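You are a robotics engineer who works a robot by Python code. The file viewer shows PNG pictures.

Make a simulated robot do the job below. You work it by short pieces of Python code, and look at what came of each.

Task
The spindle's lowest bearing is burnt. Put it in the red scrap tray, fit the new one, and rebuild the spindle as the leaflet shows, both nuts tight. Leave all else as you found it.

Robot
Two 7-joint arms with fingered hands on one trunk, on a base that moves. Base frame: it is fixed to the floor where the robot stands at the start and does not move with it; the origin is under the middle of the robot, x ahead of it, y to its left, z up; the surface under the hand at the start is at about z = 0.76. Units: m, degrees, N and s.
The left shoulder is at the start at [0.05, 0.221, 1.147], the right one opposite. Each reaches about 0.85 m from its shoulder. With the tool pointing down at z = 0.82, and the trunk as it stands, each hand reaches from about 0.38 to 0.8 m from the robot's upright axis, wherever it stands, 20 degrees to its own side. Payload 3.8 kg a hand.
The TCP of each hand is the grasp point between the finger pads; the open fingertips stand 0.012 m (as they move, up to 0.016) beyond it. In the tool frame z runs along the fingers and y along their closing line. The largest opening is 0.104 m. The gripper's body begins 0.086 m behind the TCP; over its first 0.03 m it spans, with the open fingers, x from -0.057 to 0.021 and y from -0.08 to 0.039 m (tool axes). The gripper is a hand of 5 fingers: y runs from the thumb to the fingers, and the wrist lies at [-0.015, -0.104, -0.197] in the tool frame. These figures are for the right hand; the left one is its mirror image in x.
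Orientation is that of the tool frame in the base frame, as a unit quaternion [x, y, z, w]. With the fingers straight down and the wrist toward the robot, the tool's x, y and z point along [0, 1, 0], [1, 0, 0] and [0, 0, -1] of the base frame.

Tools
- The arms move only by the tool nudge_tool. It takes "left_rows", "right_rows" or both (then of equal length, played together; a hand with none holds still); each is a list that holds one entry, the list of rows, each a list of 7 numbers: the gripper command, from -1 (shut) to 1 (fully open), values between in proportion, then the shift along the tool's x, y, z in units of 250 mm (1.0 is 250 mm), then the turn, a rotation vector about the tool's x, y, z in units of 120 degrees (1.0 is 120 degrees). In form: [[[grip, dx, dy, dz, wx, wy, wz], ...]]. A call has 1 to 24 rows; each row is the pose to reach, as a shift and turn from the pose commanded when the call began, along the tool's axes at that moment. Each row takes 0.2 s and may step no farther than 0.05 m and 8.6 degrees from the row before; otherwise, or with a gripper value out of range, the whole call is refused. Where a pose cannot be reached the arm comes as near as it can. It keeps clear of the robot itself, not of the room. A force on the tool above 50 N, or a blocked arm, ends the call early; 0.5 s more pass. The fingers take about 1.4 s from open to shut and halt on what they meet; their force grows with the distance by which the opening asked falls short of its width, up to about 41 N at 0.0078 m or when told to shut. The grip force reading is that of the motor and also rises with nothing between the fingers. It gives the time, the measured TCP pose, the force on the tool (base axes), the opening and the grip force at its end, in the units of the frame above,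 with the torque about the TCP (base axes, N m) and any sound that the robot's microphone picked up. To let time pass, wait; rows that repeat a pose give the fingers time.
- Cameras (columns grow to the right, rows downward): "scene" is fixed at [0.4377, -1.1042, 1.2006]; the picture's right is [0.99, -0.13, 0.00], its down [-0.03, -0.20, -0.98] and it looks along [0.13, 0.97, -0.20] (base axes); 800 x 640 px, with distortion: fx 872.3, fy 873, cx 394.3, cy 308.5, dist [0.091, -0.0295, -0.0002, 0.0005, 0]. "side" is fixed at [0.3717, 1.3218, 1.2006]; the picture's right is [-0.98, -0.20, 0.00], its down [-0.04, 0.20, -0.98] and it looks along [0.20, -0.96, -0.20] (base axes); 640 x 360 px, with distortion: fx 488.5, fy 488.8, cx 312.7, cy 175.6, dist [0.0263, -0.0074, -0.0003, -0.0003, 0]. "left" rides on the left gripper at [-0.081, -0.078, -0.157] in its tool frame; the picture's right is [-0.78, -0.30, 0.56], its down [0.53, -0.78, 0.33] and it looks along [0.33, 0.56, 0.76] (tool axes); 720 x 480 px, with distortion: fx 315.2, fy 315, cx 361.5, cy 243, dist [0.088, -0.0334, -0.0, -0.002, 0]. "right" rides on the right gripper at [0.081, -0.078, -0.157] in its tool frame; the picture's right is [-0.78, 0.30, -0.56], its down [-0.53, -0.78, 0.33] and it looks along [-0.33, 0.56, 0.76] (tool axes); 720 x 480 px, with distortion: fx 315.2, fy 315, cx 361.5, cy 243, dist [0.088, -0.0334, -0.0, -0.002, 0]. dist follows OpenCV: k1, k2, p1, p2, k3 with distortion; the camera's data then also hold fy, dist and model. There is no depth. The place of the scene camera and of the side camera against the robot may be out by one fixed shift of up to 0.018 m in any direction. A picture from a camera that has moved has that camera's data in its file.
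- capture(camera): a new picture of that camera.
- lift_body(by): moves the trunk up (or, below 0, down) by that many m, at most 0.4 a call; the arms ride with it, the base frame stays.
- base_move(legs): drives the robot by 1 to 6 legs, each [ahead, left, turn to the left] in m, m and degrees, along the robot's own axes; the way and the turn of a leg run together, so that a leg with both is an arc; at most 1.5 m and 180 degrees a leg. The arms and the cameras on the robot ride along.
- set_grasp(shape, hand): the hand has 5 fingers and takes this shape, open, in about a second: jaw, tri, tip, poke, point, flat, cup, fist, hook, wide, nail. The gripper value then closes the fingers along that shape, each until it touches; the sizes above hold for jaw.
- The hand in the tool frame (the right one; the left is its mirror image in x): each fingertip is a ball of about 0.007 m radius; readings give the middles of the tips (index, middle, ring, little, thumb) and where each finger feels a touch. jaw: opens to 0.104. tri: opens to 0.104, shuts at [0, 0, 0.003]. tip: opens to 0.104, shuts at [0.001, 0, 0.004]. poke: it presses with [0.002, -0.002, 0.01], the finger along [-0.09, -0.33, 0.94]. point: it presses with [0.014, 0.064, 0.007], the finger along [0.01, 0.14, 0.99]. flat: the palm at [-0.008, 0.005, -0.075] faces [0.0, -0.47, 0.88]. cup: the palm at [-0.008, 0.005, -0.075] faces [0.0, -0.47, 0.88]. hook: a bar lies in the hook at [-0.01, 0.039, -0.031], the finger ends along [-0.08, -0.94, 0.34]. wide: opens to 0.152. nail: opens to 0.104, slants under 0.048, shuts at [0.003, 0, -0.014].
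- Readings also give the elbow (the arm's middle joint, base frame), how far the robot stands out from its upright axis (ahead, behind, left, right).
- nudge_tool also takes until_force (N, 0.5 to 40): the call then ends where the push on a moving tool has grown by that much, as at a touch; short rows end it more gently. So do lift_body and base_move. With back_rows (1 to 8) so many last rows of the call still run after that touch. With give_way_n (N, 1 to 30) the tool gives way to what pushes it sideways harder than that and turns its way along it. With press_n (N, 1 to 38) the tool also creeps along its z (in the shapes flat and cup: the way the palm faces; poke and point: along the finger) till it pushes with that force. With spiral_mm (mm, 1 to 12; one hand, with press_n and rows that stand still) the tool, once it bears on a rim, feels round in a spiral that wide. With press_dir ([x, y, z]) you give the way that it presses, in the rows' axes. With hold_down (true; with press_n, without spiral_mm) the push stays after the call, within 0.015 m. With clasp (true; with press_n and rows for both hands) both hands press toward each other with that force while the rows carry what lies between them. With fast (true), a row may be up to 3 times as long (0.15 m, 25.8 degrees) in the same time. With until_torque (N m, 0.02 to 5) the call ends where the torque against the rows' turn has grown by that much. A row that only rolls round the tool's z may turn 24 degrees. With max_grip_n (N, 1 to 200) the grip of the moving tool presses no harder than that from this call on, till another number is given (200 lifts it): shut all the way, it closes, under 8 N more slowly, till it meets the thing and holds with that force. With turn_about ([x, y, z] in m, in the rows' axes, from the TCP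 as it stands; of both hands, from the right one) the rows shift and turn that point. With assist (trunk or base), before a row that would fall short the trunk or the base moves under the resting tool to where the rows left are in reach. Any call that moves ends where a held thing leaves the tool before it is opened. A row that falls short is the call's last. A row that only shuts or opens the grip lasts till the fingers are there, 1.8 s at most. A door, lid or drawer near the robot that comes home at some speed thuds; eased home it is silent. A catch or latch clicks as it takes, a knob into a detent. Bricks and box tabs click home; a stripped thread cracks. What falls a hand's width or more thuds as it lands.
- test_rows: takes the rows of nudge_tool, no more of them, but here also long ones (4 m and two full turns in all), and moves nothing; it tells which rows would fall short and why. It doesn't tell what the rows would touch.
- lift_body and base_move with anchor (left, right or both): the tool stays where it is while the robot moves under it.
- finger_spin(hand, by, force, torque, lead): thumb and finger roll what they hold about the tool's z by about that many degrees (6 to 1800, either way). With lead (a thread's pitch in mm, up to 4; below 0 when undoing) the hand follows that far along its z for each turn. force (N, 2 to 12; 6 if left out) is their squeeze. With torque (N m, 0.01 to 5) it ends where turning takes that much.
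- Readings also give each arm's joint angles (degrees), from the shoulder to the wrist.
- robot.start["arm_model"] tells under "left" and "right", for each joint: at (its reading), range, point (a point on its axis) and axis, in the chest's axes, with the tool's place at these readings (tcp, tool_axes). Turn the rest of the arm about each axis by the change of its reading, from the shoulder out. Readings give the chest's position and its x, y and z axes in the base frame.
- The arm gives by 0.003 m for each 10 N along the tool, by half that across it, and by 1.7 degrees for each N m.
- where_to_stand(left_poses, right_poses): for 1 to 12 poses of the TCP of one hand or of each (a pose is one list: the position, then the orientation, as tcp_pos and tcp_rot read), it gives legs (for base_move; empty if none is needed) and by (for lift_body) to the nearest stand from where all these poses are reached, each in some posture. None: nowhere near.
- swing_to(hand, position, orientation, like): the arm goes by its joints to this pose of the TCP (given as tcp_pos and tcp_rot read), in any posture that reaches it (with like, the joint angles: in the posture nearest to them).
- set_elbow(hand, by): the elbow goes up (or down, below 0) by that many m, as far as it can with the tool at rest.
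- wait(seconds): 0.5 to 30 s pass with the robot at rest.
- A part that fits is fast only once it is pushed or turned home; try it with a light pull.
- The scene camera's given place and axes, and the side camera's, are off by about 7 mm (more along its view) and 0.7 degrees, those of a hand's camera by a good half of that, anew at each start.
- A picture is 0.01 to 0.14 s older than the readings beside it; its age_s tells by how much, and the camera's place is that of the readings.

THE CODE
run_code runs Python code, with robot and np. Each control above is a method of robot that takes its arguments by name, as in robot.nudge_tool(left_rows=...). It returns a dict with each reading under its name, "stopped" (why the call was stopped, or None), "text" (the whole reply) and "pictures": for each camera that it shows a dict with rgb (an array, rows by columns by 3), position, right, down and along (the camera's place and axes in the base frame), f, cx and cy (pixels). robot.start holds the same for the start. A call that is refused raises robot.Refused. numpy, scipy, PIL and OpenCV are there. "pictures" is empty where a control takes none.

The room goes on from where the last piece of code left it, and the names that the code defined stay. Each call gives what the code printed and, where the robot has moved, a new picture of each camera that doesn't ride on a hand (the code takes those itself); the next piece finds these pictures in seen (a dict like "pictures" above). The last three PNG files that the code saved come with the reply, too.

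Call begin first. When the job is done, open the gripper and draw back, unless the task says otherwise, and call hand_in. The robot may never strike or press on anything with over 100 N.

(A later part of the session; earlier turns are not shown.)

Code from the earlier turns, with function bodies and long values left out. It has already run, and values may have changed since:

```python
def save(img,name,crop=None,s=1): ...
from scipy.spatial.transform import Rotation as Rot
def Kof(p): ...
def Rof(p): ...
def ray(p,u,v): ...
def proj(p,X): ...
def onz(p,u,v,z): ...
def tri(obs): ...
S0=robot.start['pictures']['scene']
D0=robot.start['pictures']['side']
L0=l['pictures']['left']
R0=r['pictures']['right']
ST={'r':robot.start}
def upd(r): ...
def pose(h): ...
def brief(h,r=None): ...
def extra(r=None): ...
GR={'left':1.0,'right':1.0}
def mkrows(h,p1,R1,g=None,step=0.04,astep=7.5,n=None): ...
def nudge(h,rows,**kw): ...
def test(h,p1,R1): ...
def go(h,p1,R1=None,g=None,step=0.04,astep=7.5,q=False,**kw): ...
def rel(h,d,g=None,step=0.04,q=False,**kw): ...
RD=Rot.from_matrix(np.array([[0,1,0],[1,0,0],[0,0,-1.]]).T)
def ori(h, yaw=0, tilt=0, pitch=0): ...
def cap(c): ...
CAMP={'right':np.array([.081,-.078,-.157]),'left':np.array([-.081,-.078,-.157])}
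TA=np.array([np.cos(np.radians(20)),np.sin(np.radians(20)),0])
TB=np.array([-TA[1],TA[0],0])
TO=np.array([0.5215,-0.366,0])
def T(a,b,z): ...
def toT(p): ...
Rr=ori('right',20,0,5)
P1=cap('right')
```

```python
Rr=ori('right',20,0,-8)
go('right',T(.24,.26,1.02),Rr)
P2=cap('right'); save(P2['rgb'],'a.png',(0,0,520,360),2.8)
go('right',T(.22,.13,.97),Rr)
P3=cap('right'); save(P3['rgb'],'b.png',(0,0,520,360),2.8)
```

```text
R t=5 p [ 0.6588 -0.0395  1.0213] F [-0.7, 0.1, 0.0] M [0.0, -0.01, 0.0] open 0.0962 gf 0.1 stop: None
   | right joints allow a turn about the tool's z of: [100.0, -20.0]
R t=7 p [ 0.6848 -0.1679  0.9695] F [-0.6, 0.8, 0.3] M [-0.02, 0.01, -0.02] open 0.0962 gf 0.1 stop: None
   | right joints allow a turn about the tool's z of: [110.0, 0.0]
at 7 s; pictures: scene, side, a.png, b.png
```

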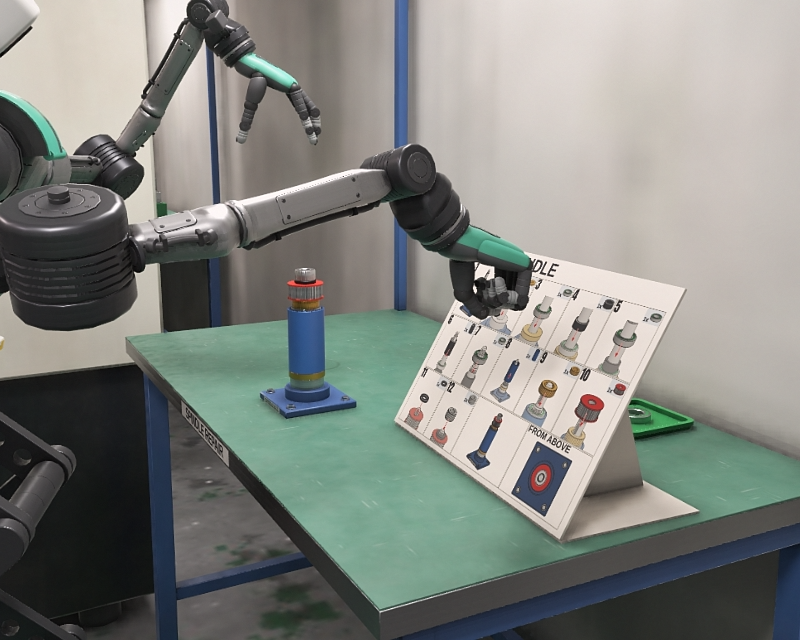

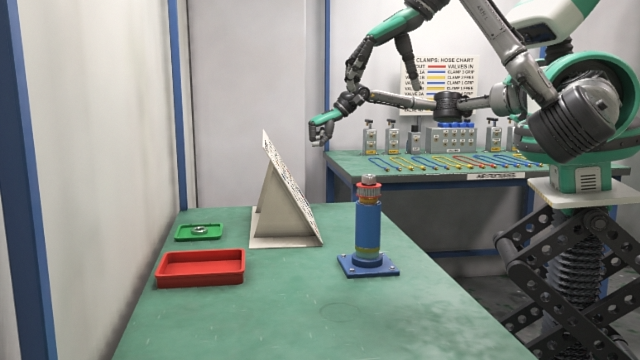

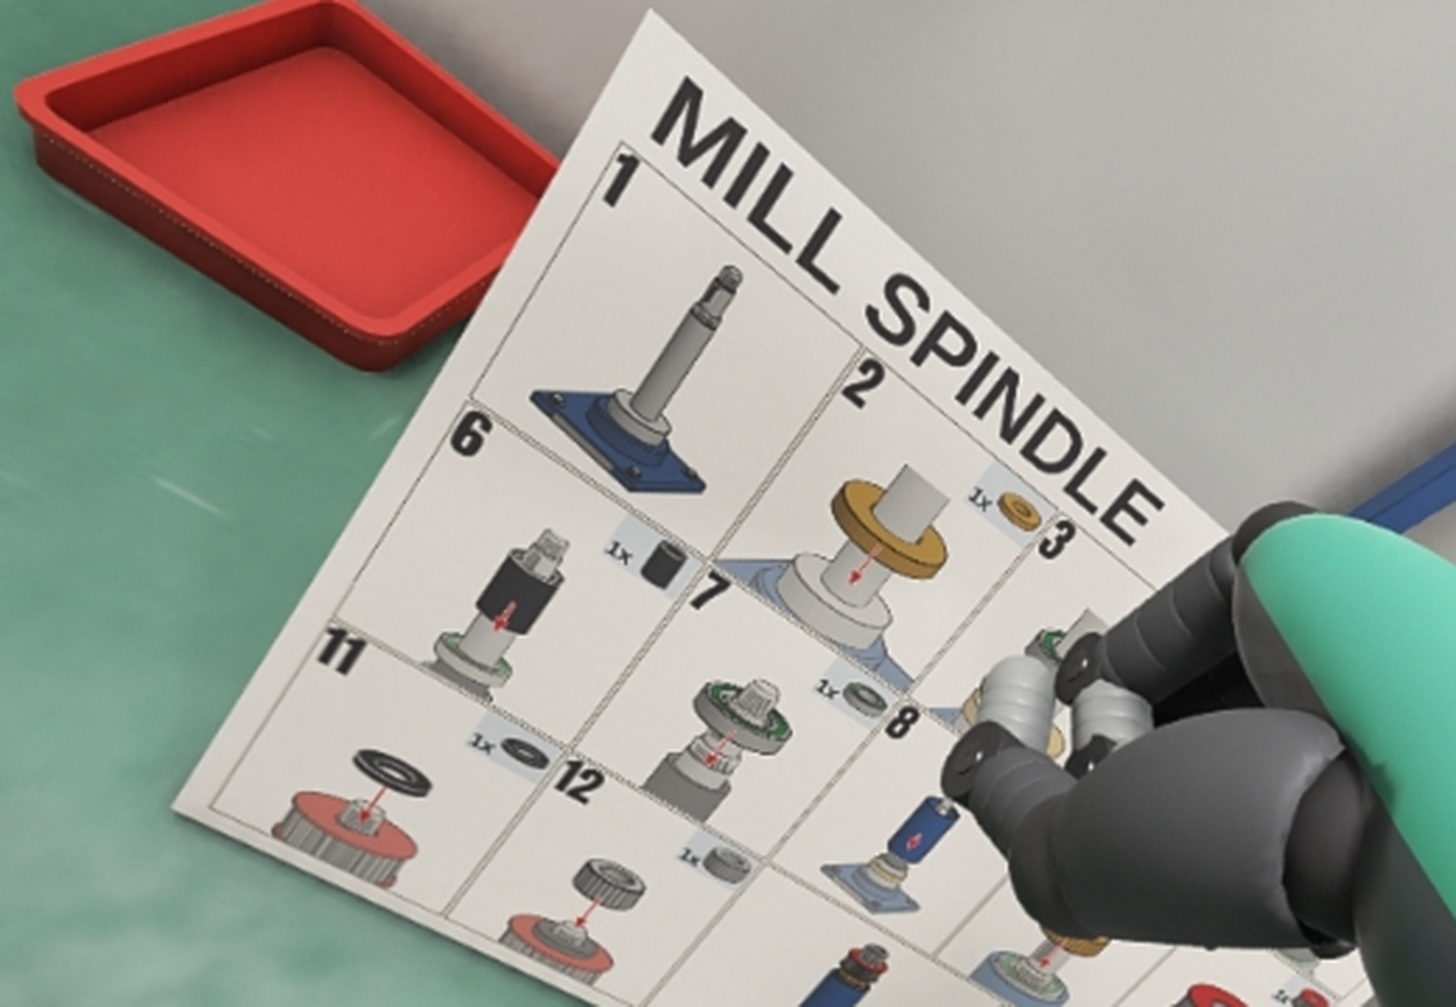

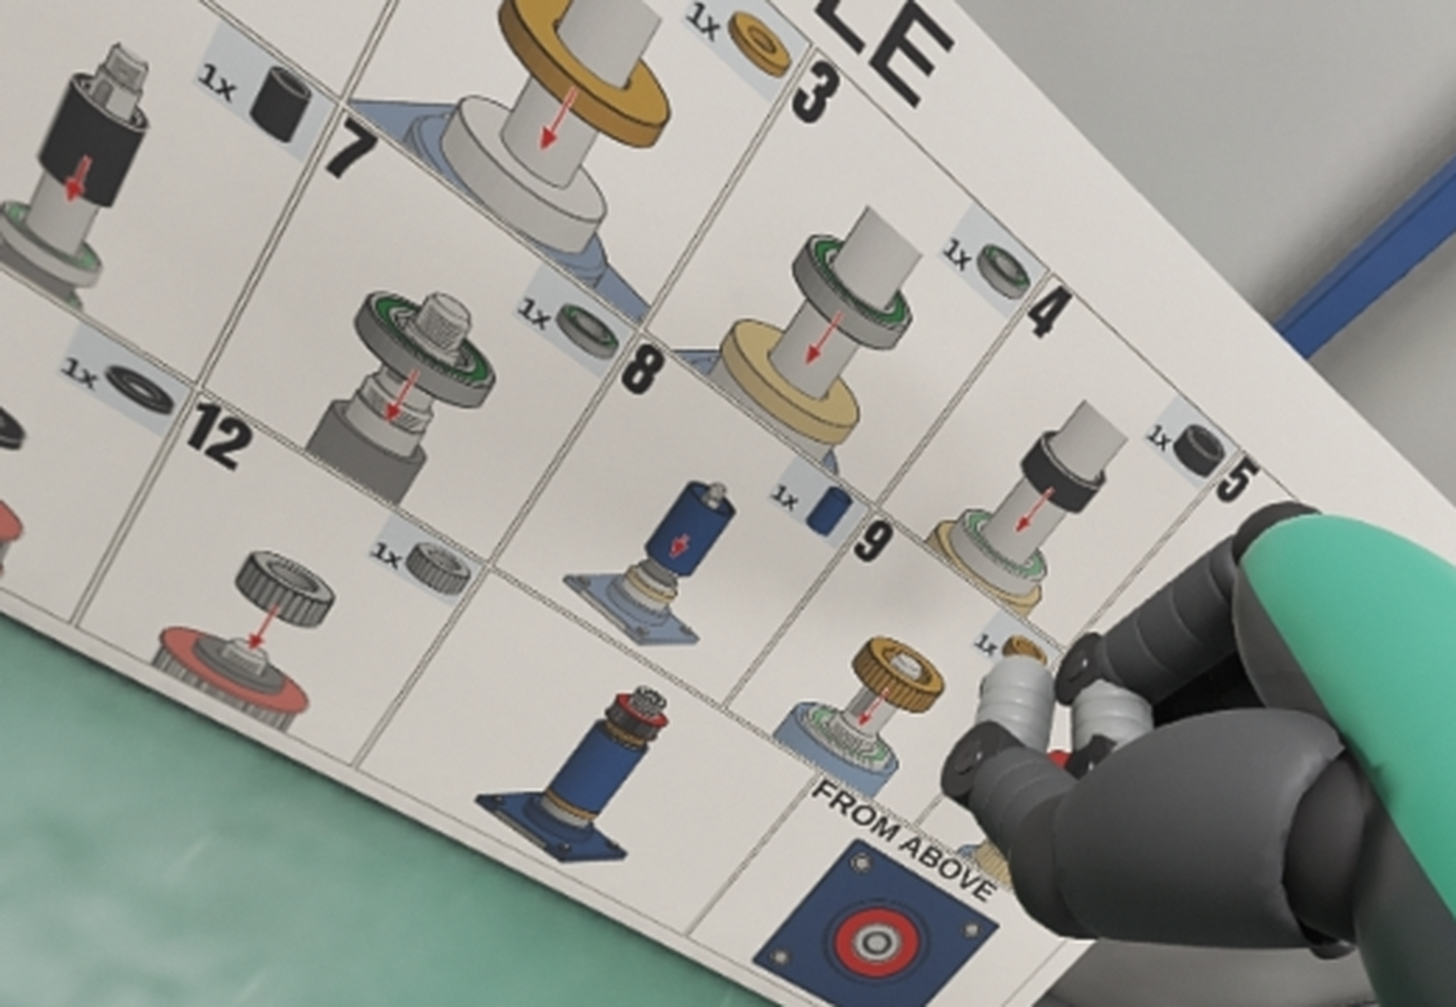

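```python
go('right',[0.53,0.03,1.08],ori('right',20,0,0))
from scipy.optimize import least_squares
AM=robot.start['arm_model']
def chest():
    r=ST['r']; return np.array(r['chest position']),np.array(r['chest axes']).T
def fk(h,q,ch=None):
    m=AM[h]; c,C=ch or chest()
    R=np.eye(3);t=np.zeros(3);pts=[]
    for i in range(7):
        a=np.array(m['axis'][i]);a=a/np.linalg.norm(a);p=np.array(m['point'][i])
        pts.append(c+C@(R@p+t))
        Ri=Rot.from_rotvec(a*np.radians(q[i]-m['at'][i])).as_matrix()
        t=R@(p-Ri@p)+t;R=R@Ri
    return c+C@(R@np.array(m['tcp'])+t), Rot.from_matrix(C@R@np.array(m['tool_axes']).T), np.array(pts)
for h in ('left','right'):
    p,R,pts=fk(h,ST['r'][h+'_joint angles']); print(p,pose(h)[0],np.degrees((R.inv()*pose(h)[1]).magnitude()),pts[3],ST['r'][h+'_elbow'])
def ik(h,p,R,q0,ch=None,w=0.002):
    rg=np.array(AM[h]['range']);mid=rg.mean(1);half=(rg[:,1]-rg[:,0])/2
    def f(q):
        p_,R_,_=fk(h,q,ch)
        return np.r_[(p_-p)*10,(R_.inv()*R).as_rotvec()*3,w*10*((q-mid)/half)**3]
    s=least_squares(f,np.clip(q0,rg[:,0]+3.1,rg[:,1]-3.1),bounds=(rg[:,0]+3,rg[:,1]-3),max_nfev=60)
    e=f(s.x); return s.x,np.linalg.norm(e[:6]),np.min(np.minimum(s.x-rg[:,0],rg[:,1]-s.x))
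qL=np.array(ST['r']['left_joint angles'])
for z,tilt in ((0.97,0),(0.82,35),(1.02,35),(0.82,60),(1.02,60)):
    for yaw in (30,0,-30,-60,-90):
        q,e,m=ik('left',np.array([.4745,.246,z]),ori('left',yaw,tilt),qL)
        print(z,tilt,yaw,np.round(q),'err %.3f marg %.0f'%(e,m),fk('left',q)[2][3])
P4=cap('right'); save(P4['rgb'],'a.png',None,2)
```

```text
R t=8 p [0.5299 0.0327 1.0791] F [-0.7, 0.0, -0.5] M [0.02, -0.02, -0.01] open 0.0962 gf 0.0 stop: None
   | right joints allow a turn about the tool's z of: [110.0, -30.0]
[0.4481 0.3938 1.1767] [0.4485 0.3927 1.1757] 0.08621530398502256 [0.1544 0.4949 1.1191] [0.1539, 0.4934, 1.1195]
[0.5296 0.0325 1.0799] [0.5299 0.0327 1.0791] 0.1065833815947655 [ 0.3324 -0.303   1.1572] [0.3343, -0.3057, 1.1542]
0.97 0 30 [ 89.  66. -76. 128.  53. -96.  87.] err 0.000 marg 16 [0.1933 0.4778 1.1304]
0.97 0 0 [ 75.  76. -62. 129.  60. -75.  54.] err 0.000 marg 15 [0.1463 0.4981 1.1216]
0.97 0 -30 [ 63.  78. -49. 122.  80. -63.  13.] err 0.000 marg 22 [0.1288 0.503  1.1165]
0.97 0 -60 [ 63.  73. -46. 110. 101. -69. -28.] err 0.000 marg 34 [0.1499 0.4942 1.1013]
0.97 0 -90 [ 79.  66. -63.  97. 116. -82. -61.] err 0.000 marg 33 [0.1908 0.4774 1.1122]
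0.82 35 30 [ -7.  58.  -7. 127.  24. -48.  87.] err 0.000 marg 17 [0.0373 0.4681 0.988 ]
0.82 35 0 [  5.  71. -17. 113.  79. -32.  31.] err 0.000 marg 31 [0.0735 0.4956 1.0438]
0.82 35 -30 [ 22.  54. -17.  93.  98. -66. -15.] err 0.000 marg 49 [0.1208 0.4528 0.9799]
0.82 35 -60 [ 53.  51. -49.  71. 114. -83. -43.] err 0.000 marg 32 [0.2068 0.4348 1.0188]
0.82 35 -90 [  75.   38.  -77.   48.  120. -101.  -69.] err 0.000 marg 14 [0.2821 0.3773 1.0546]
1.02 35 30 [  2.  81.  14. 137.  58. -63.  92.] err 0.000 marg 7 [0.0757 0.5114 1.1071]
1.02 35 0 [ 10.  77.   8. 122.  91. -57.  42.] err 0.000 marg 22 [0.0825 0.5076 1.0885]
1.02 35 -30 [ 46.  69. -23. 102. 111. -74.   4.] err 0.000 marg 41 [0.1447 0.4894 1.0715]
1.02 35 -60 [ 79.  60. -58.  80. 126. -92. -25.] err 0.000 marg 23 [0.2148 0.4616 1.1053]
1.02 35 -90 [  97.   45.  -83.   61.  135. -110.  -52.] err 0.000 marg 5 [0.277  0.4089 1.1466]
0.82 60 30 [-18.  30.  10. 119.  54. -30.  46.] err 0.000 marg 25 [-0.0334  0.3722  0.9094]
0.82 60 0 [ -2.  42.   5.  99. 101. -51.   1.] err 0.000 marg 45 [0.0417 0.4181 0.929 ]
0.82 60 -30 [ 27.  43. -14.  71. 112. -81. -20.] err 0.000 marg 34 [0.149  0.4155 0.9495]
0.82 60 -60 [  63.   33.  -53.   31.  120. -106.  -46.] err 0.000 marg 9 [0.2725 0.3606 1.0135]
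0.82 60 -90 [  84.   23. -123.   25.  161. -112.  -71.] err 0.382 marg 3 [0.3178 0.3117 1.0643]
1.02 60 30 [ -7.  42.  24. 138.  54. -57.  73.] err 0.000 marg 6 [0.0223 0.4263 0.9384]
1.02 60 0 [  6.  51.  18. 116.  98. -63.  32.] err 0.000 marg 28 [0.0715 0.4554 0.9705]
1.02 60 -30 [ 37.  55. -10.  89. 120. -83.   5.] err 0.000 marg 32 [0.1579 0.459  1.0113]
1.02 60 -60 [  74.   49.  -54.   61.  135. -105.  -18.] err 0.000 marg 10 [0.2487 0.4272 1.0774]
1.02 60 -90 [ 107.   39. -115.   54.  161. -112.  -48.] err 0.407 marg 3 [0.2938 0.3848 1.1707]
at 9 s; pictures: scene, side, a.png
```

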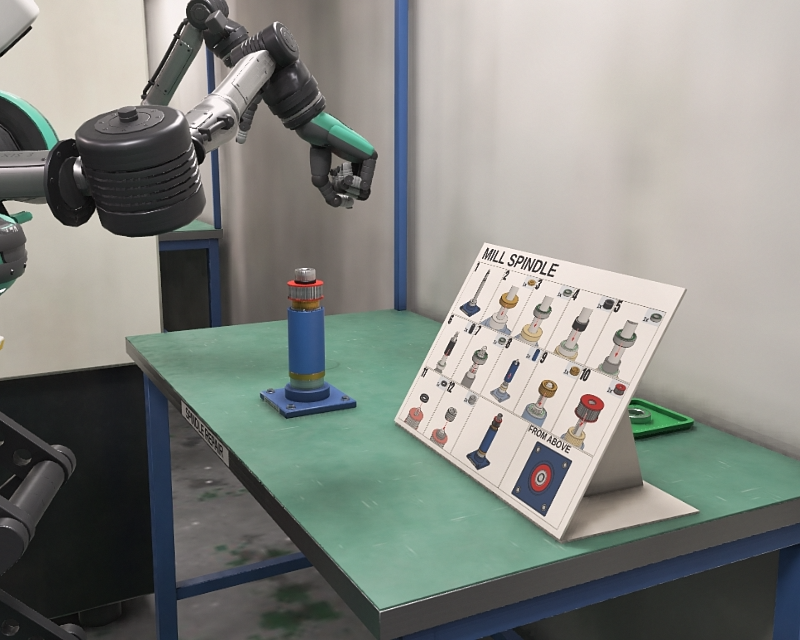

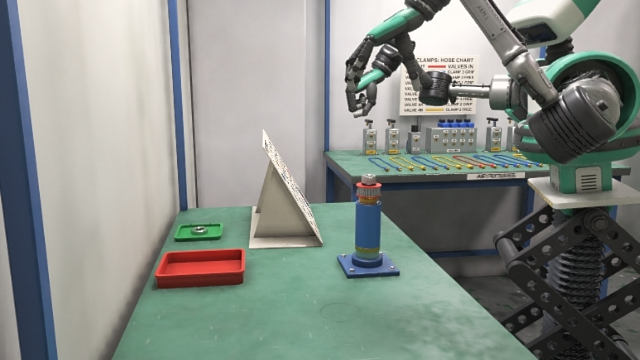

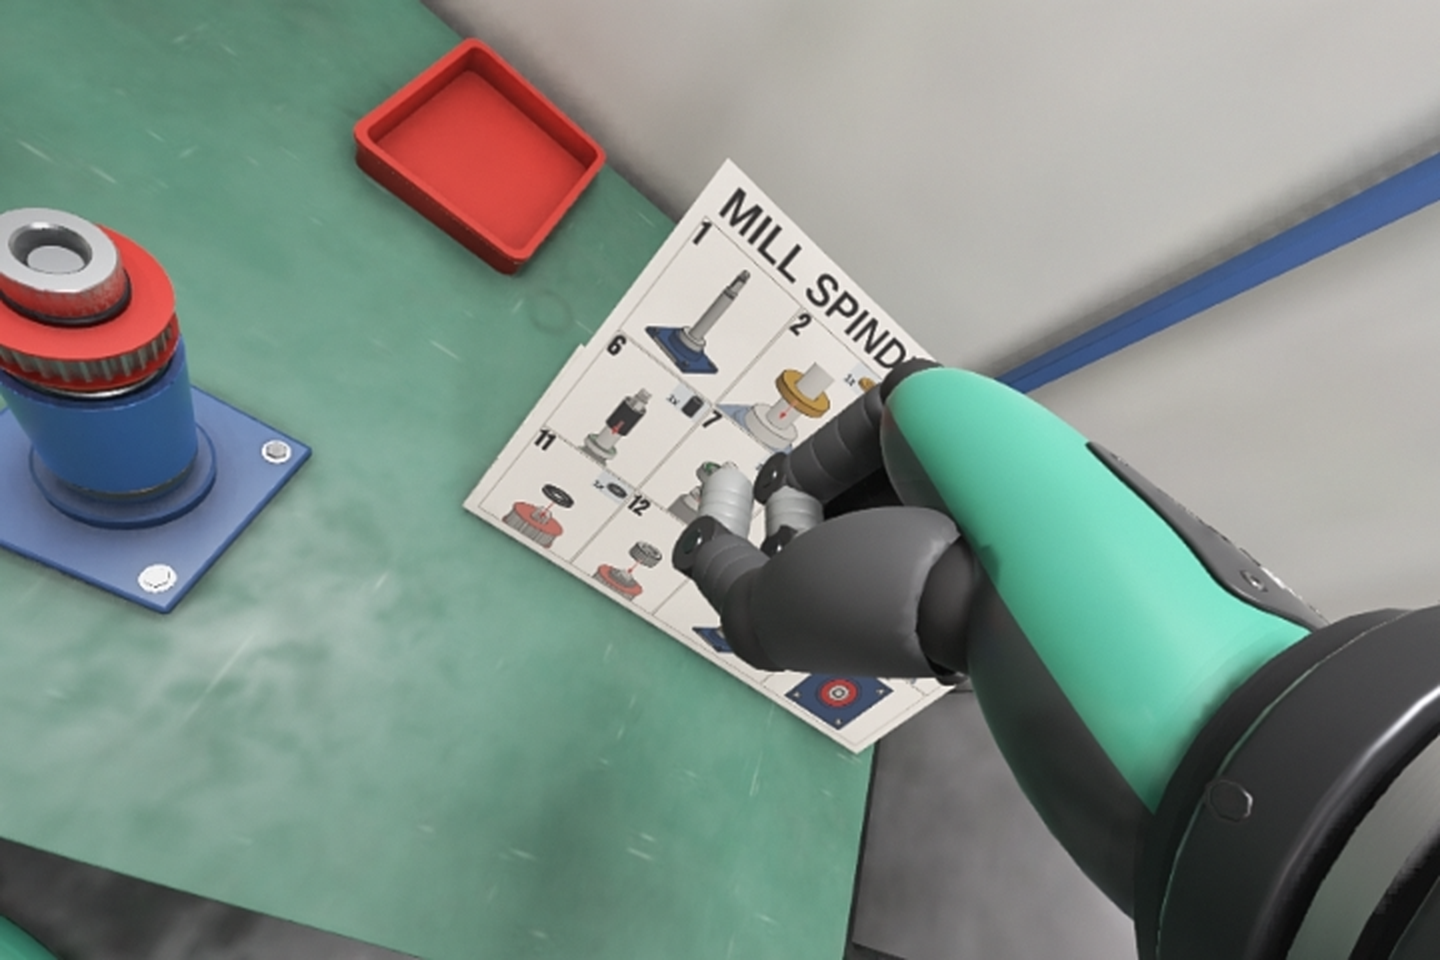

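```python
SP=np.array([.4745,.246]); TZ=0.76
VIEWS=[]
def view(h):
    P=cap(h); p,R=pose(h); P['tcp']=p;P['R']=R;P['h']=h; VIEWS.append(P); return P
view('right')
go('right',[0.50,-0.15,1.10],ori('right',0,0,0))
def montage(ims,name,cols=2,s=1):
    ims=[np.asarray(i) for i in ims]
    H=max(i.shape[0] for i in ims);W=max(i.shape[1] for i in ims);rows=(len(ims)+cols-1)//cols
    M=np.zeros((rows*H,cols*W,3),np.uint8)
    for k,i in enumerate(ims): M[k//cols*H:k//cols*H+i.shape[0],k%cols*W:k%cols*W+i.shape[1]]=i
    save(M,name,None,s)
def campos(h,target,R,dist,uv):
    P=R0 if h=='right' else L0
    Rt=Rot.from_quat(robot.start[h+'_tcp_rot'])
    o,d=ray(P,*uv); d=R.apply(Rt.inv().apply(d))
    return np.array(target)-d*dist-R.apply(CAMP[h])
top=np.array([*SP,0.93])
for yaw,tilt,pitch,uv,dist in [(0,0,0,(560,200),.3),(-45,0,0,(560,200),.3),(-90,0,0,(560,200),.3),(-30,30,0,(560,200),.3),(-30,60,0,(560,200),.3),(0,60,0,(560,200),.3),(-30,30,0,(450,120),.33),(20,30,0,(560,300),.3)]:
    R=ori('left',yaw,tilt,pitch); p=campos('left',top,R,dist,uv); q,e,m=ik('left',p,R,qL); print(yaw,tilt,p,np.round(q),round(e,3),round(m))
```

```text
R t=10 p [ 0.5004 -0.1499  1.1001] F [-0.4, -0.5, -0.4] M [0.02, -0.01, 0.0] open 0.0962 gf 0.0 stop: None
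   | right joints allow a turn about the tool's z of: [140.0, -40.0]
0 0 [0.4308 0.3811 1.0418] [-13.  77.  45. 125.  76. -83.  26.] 0.0 19
-45 0 [0.5391 0.3724 1.0418] [ 86.  72. -59.  86. 104. -77. -32.] 0.0 38
-90 0 [0.6096 0.2897 1.0418] [ 101.   35.  -73.   37.  114. -101.  -82.] 0.0 14
-30 30 [0.5231 0.4176 0.9593] [ 61.  66. -38.  64. 113. -85. -29.] 0.0 30
-30 60 [0.5189 0.4102 0.8689] [  70.   42.  -34.   11.  111. -105.  -43.] 0.155 9
0 60 [0.4308 0.4104 0.8689] [ -3.  44.  29.  85. 108. -77.  -7.] 0.0 38
-30 30 [0.4077 0.4357 0.944 ] [ -6.  72.  25.  88. 116. -84. -28.] 0.0 31
20 30 [0.4401 0.3919 1.0018] [-16.  58.  46. 123.  76. -73.  40.] 0.0 21
at 10 s; pictures: scene, side
```

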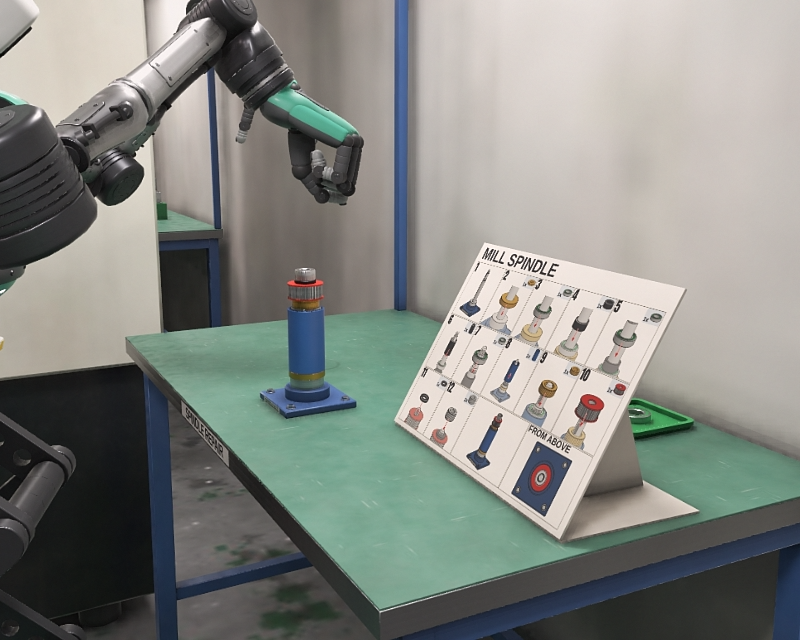

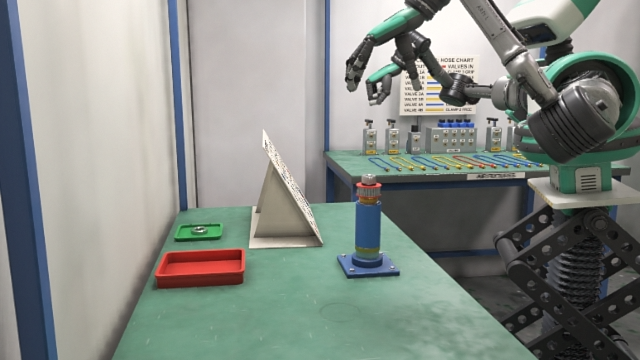

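```python
LV=[]
for yaw,tilt,pitch,uv,dist in [(0,0,0,(560,200),.3),(-45,0,0,(540,180),.28),(-85,0,0,(540,200),.33),(-30,30,0,(520,170),.3),(0,55,0,(560,200),.3),(20,30,0,(560,300),.3)]:
    R=ori('left',yaw,tilt,pitch); p=campos('left',top,R,dist,uv)
    go('left',p,R); upd(robot.wait(seconds=0.5)); LV.append(view('left')); print(ST['r']['left_joint angles'],ST['r']['chest position'],ST['r']['robot x, y, heading'])
montage([v['rgb'] for v in LV],'a.png',2)
```

```text
L t=12 p [0.4283 0.381  1.0421] F [0.2, -0.2, -1.2] M [0.02, 0.02, -0.02] open 0.1038 gf 0.0 stop: None
   | left joints allow a turn about the tool's z of: [110.0, -50.0]
[51.5, 108.8, -33.4, 125.5, 90.9, -58.0, 28.7] [0.0104, 0.0, 1.155] [0.0008, -0.0001, 0.0]
L t=14 p [0.5286 0.3773 1.0148] F [0.1, -0.2, 0.4] M [0.02, -0.04, -0.03] open 0.1038 gf 0.0 stop: None
   | left joints allow a turn about the tool's z of: [60.0, -210.0]
[59.1, 68.2, -29.4, 88.9, 95.2, -81.7, -31.8] [0.0106, 0.0, 1.155] [0.0008, -0.0001, 0.0]
L t=16 p [0.5987 0.3212 1.0673] F [-0.2, 0.1, 0.1] M [0.03, -0.01, 0.0] open 0.1038 gf 0.0 stop: None
   | left joints allow a turn about the tool's z of: [10.0, -210.0]
[92.8, 34.9, -40.6, 40.2, 88.3, -109.6, -75.9] [0.0105, 0.0, 1.155] [0.0008, -0.0001, 0.0]
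L t=19 p [0.4851 0.4188 0.9489] F [-0.4, 0.6, -0.3] M [0.01, -0.03, 0.0] open 0.1039 gf 0.0 stop: None
   | left joints allow a turn about the tool's z of: [50.0, -170.0]
[42.2, 71.5, -22.5, 74.2, 115.5, -82.6, -27.8] [0.0099, -0.0, 1.1527] [0.0008, -0.0001, 0.0]
L t=23 p [0.4303 0.4167 0.8868] F [-0.7, -0.3, -0.3] M [0.05, 0.01, 0.0] open 0.1039 gf 0.1 stop: None
   | left joints allow a turn about the tool's z of: [0.0, -160.0]
[105.7, 98.2, -122.5, 89.1, 164.2, -50.0, -34.1] [0.0115, 0.0009, 1.1502] [0.0008, -0.0001, 0.0]
L t=25 p [0.4408 0.3885 1.002 ] F [1.1, 0.6, -0.3] M [-0.03, -0.01, 0.02] open 0.1039 gf 0.1 stop: None
   | left joints allow a turn about the tool's z of: [190.0, -140.0]
[92.7, 110.0, -82.0, 123.5, 92.8, -45.3, 43.8] [0.0105, -0.0006, 1.1514] [0.0008, -0.0001, 0.0]
at 25 s; pictures: scene, side, a.png
```

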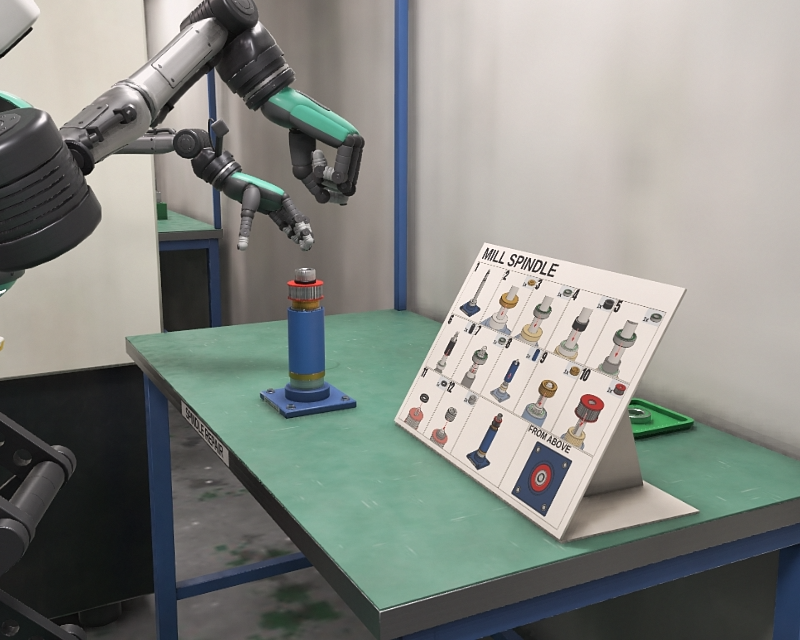

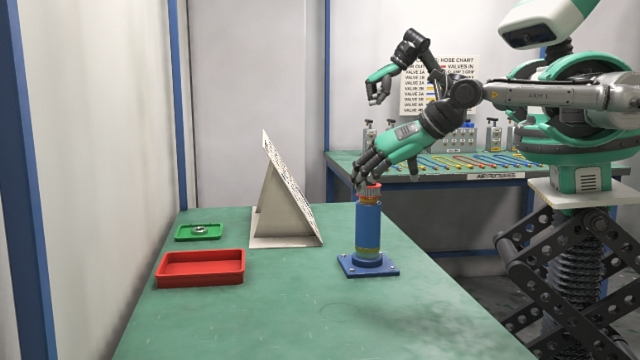

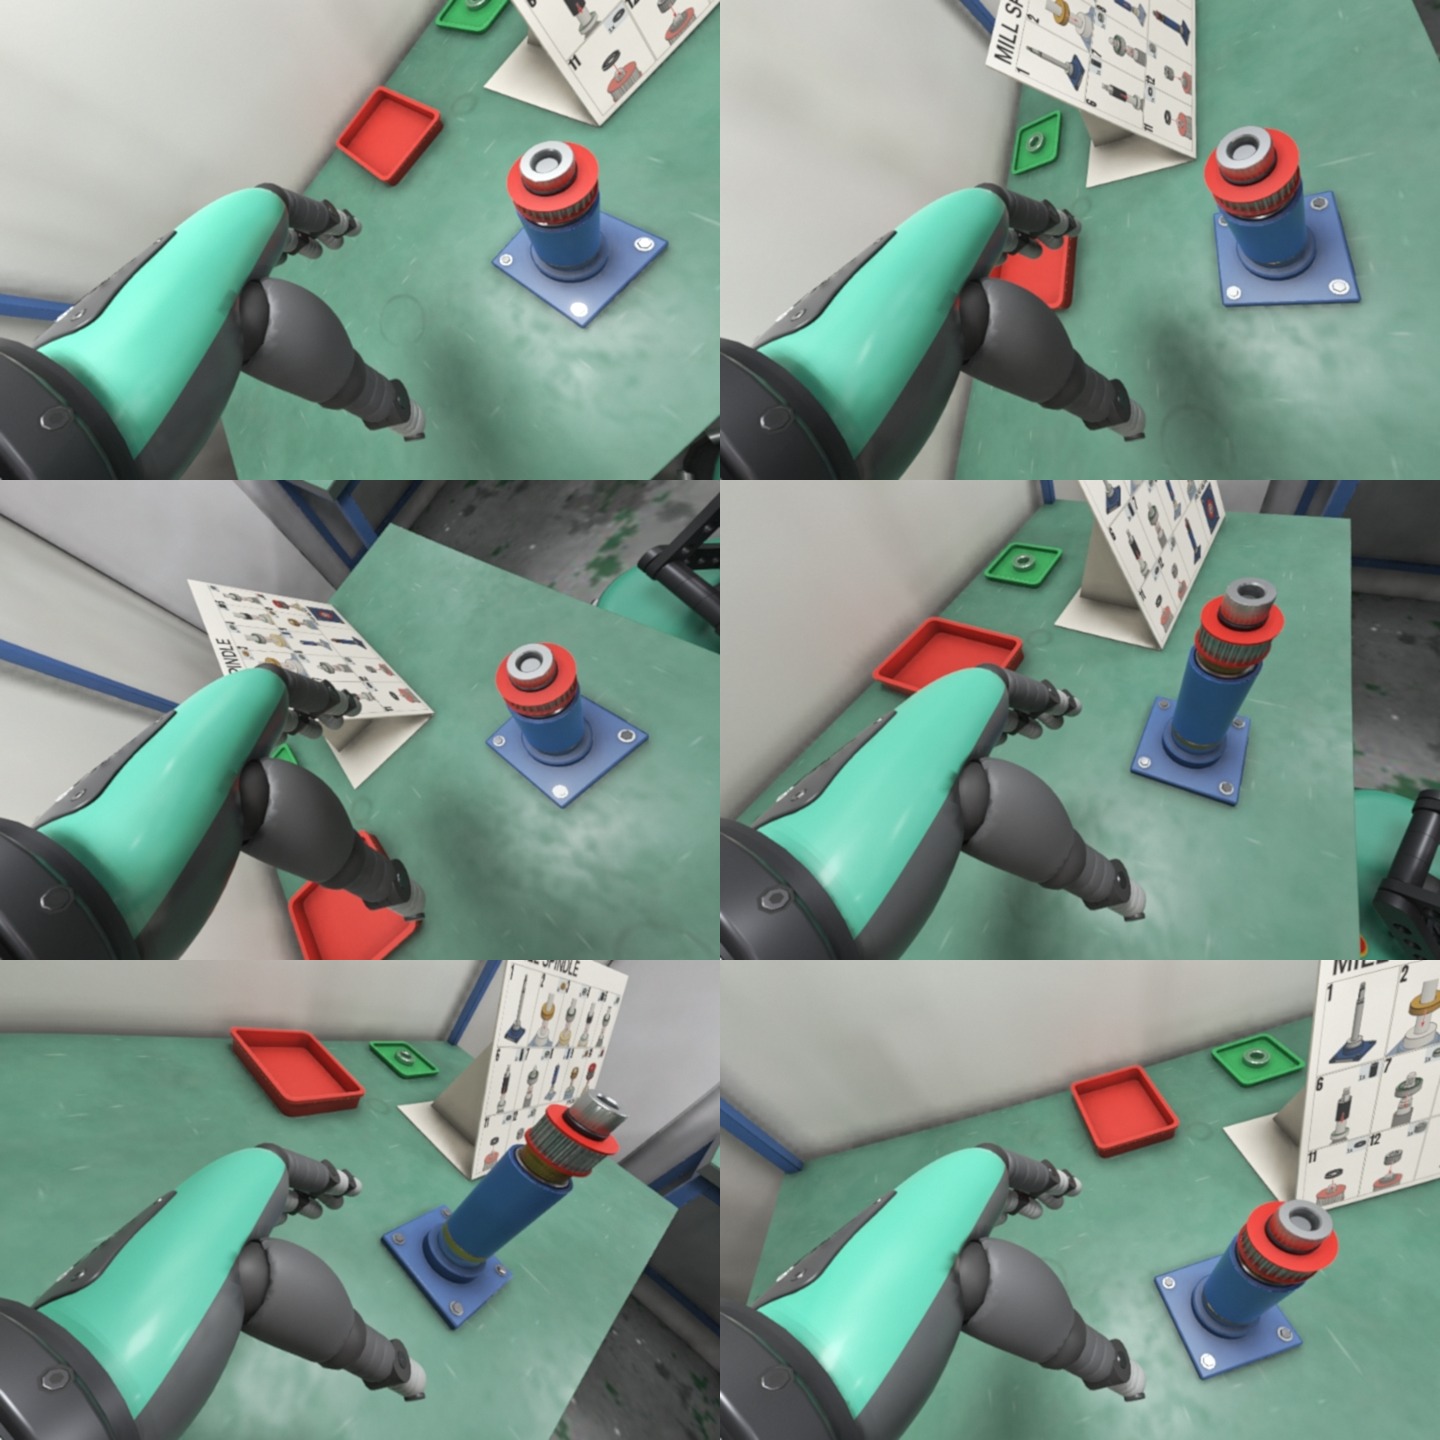

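```python
go('left',[0.45,0.45,1.05],ori('left',-20,15))
qR=np.array(ST['r']['right_joint angles']); print(qR)
qR2=np.array([40,60,20,100,-100,70,0.])
for yaw,tilt,pitch,uv,dist in [(0,30,0,(160,200),.3),(20,30,0,(160,200),.3),(45,30,0,(160,200),.3),(20,60,0,(160,200),.3),(45,60,0,(160,200),.3),(20,80,0,(200,150),.3),(45,80,0,(200,150),.3),(45,0,0,(160,200),.3),(80,0,0,(160,200),.3)]:
    R=ori('right',yaw,tilt,pitch); p=campos('right',top,R,dist,uv)
    print(yaw,tilt,p,'cam',p+R.apply(CAMP['right']))
    for q0 in (qR,qR2):
        q,e,m=ik('right',p,R,q0); print('    ',np.round(q),round(e,3),round(m),fk('right',q)[2][3])
print(AM['left']['axis'],AM['right']['axis'])
```

```text
L t=27 p [0.4502 0.4512 1.0487] F [-0.3, -0.4, -0.4] M [0.0, 0.0, -0.05] open 0.1039 gf 0.1 stop: None
   | left joints allow a turn about the tool's z of: [70.0, -100.0]
[  95.    49.7  -59.7  116.1 -113.5   98.1 -122.4]
0 30 [0.4318 0.0721 0.959 ] cam [0.3538 0.0638 1.1355]
     [  99.   35.  -95.  127. -135.   64.  -67.] 0.0 17 [ 0.3051 -0.3672  1.1466]
     [  99.   35.  -95.  127. -135.   64.  -67.] 0.0 17 [ 0.3051 -0.3672  1.1466]
20 30 [0.4939 0.068  0.959 ] cam [0.4235 0.0335 1.1355]
     [  93.   37.  -88.  108. -112.   47. -112.] 0.0 36 [ 0.3004 -0.3736  1.1244]
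     [  93.   37.  -88.  108. -112.   47. -112.] 0.0 36 [ 0.3004 -0.3736  1.1244]
45 30 [0.5673 0.0929 0.959 ] cam [0.5181 0.0318 1.1355]
     [  80.   17.  -65.   71.  -90.   62. -169.] 0.089 3 [ 0.3272 -0.2801  1.0684]
     [ 118.   12. -128.   68.  -14.   37.  161.] 0.0 11 [ 0.3303 -0.2575  1.2263]
20 60 [0.4909 0.0763 0.8682] cam [ 0.4502 -0.0401  1.0168]
     [  56.   37.  -69.   97.  -89.   25. -146.] 0.0 26 [ 0.2412 -0.3766  0.9858]
     [  56.   37.  -69.   97.  -89.   25. -146.] 0.0 26 [ 0.2412 -0.3766  0.9858]
45 60 [0.5611 0.0991 0.8682] cam [ 0.5734 -0.0236  1.0168]
     [  56.   12.  -44.   67.  -90.   64. -169.] 0.623 3 [ 0.2798 -0.2601  0.9671]
     [  56.   12.  -44.   67.  -90.   64. -169.] 0.623 3 [ 0.2798 -0.2601  0.9671]
20 80 [0.431  0.1129 0.8125] cam [ 0.4058 -0.0458  0.9195]
     [  72.   31. -111.   89. -122.  -25.  -91.] 0.0 36 [ 0.2829 -0.3502  1.0216]
     [  18.   17.  -36.   93.  -90.   38. -169.] 0.172 3 [ 0.1227 -0.2884  0.8695]
45 80 [0.4914 0.107  0.8125] cam [ 0.5356 -0.0475  0.9195]
     [  37.    6.  -30.   72.  -90.   69. -169.] 0.766 3 [ 0.2117 -0.2393  0.9015]
     [  37.    6.  -30.   72.  -90.   69. -169.] 0.766 3 [ 0.2117 -0.2393  0.9015]
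45 0 [0.5406 0.1196 1.0421] cam [0.4281 0.1217 1.1991]
     [ 111.   13.  -90.   82.  -95.   61. -152.] 0.0 20 [ 0.3344 -0.26    1.2086]
     [  64.  -20.  -20.   80. -161.  101.  169.] 0.302 3 [ 0.2896 -0.1124  1.0158]
80 0 [0.6011 0.1804 1.0421] cam [0.5078 0.1176 1.1991]
     [ 113.    7.  -97.   79.  -90.   45. -169.] 1.21 3 [ 0.3351 -0.2267  1.2165]
     [108. -20. -89.  15. -59.  71. 133.] 0.058 3 [ 0.3108 -0.0939  1.19  ]
[[0.0, -1.0, -0.0001], [0.3896, -0.0001, 0.921], [-0.3079, -0.9425, 0.1301], [0.7825, -0.3286, -0.5288], [-0.4231, 0.3424, -0.8389], [-0.252, -0.9338, -0.254], [-0.7086, -0.0007, 0.7056]] [[0.0, -1.0, -0.0001], [0.1738, 0.0001, -0.9848], [0.917, -0.3647, 0.1618], [-0.296, -0.3499, 0.8888], [0.2133, 0.8828, 0.4186], [-0.6296, 0.4518, -0.632], [0.7085, 0.0001, -0.7058]]
at 27 s; pictures: scene, side
```

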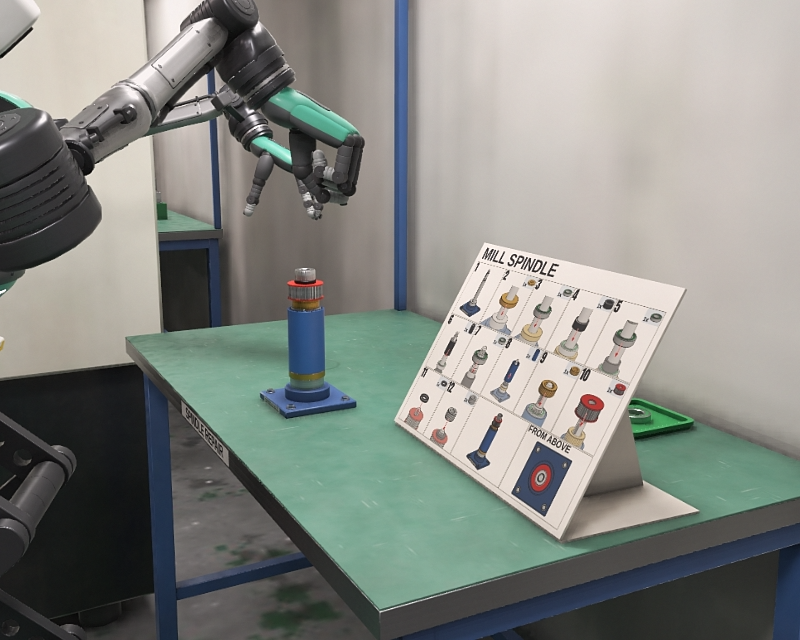

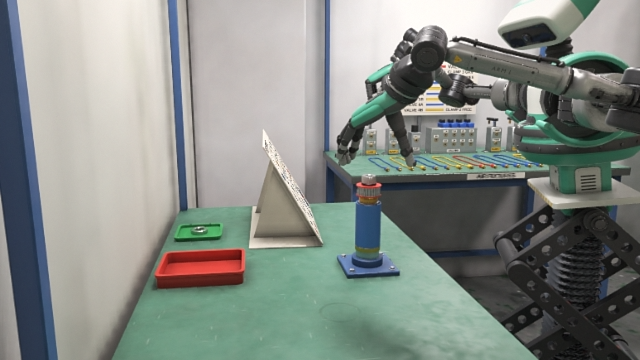

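```python
RV=[]
for yaw,tilt,pitch,uv,dist in [(0,0,0,(160,200),.3),(40,0,0,(170,180),.28),(5,30,0,(190,180),.3),(30,35,0,(160,200),.28),(15,60,0,(180,170),.29)]:
    R=ori('right',yaw,tilt,pitch); p=campos('right',top,R,dist,uv)
    t=test('right',p,R).split('\n')[0]; print(t)
    if 'every row' not in t: continue
    go('right',p,R); upd(robot.wait(seconds=0.5)); RV.append(view('right')); print(ST['r']['right_joint angles'],ST['r']['chest position'],ST['r']['robot x, y, heading'])
montage([v['rgb'] for v in RV],'a.png',2)
```

```text
every row is in reach
R t=29 p [0.4326 0.1072 1.0441] F [0.2, 0.4, -0.3] M [-0.02, 0.01, -0.01] open 0.0962 gf 0.0 stop: None
   | right joints allow a turn about the tool's z of: [90.0, -70.0]
[110.2, 8.9, -84.1, 104.2, -113.5, 97.0, -87.5] [0.0106, -0.0003, 1.1509] [0.0008, -0.0001, 0.0]
every row is in reach
R t=31 p [0.5249 0.1104 1.0181] F [-0.5, 0.1, 0.2] M [-0.03, 0.0, 0.03] open 0.0962 gf 0.0 stop: None
   | right joints allow a turn about the tool's z of: [100.0, -20.0]
[102.3, 16.0, -83.5, 90.3, -108.2, 67.5, -141.8] [0.0106, -0.0004, 1.1509] [0.0008, -0.0001, 0.0]
every row is in reach
R t=33 p [0.4205 0.0789 0.9544] F [0.5, -0.9, -0.9] M [0.01, -0.03, 0.01] open 0.0962 gf 0.0 stop: None
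   | right joints allow a turn about the tool's z of: [290.0, -50.0]
[85.5, 36.0, -83.8, 127.2, -136.7, 67.0, -78.7] [0.0106, -0.0006, 1.1509] [0.0008, -0.0001, 0.0]
every row is in reach
R t=35 p [0.5265 0.0871 0.9309] F [-0.2, 0.1, -0.2] M [0.05, 0.04, -0.03] open 0.0962 gf 0.0 stop: None
   | right joints allow a turn about the tool's z of: [130.0, -10.0]
[84.5, 30.6, -82.4, 91.9, -93.7, 42.6, -140.9] [0.0108, -0.0005, 1.1509] [0.0008, -0.0001, 0.0]
every row is in reach
R t=37 p [0.4527 0.0889 0.86  ] F [-0.4, -0.7, 0.4] M [-0.01, 0.0, 0.05] open 0.0962 gf 0.1 stop: None
   | right joints allow a turn about the tool's z of: [340.0, -150.0]
[57.7, 41.7, -78.3, 107.6, -125.5, 17.0, -106.8] [0.0106, -0.0005, 1.1509] [0.0008, -0.0001, 0.0]
at 37 s; pictures: scene, side, a.png
```

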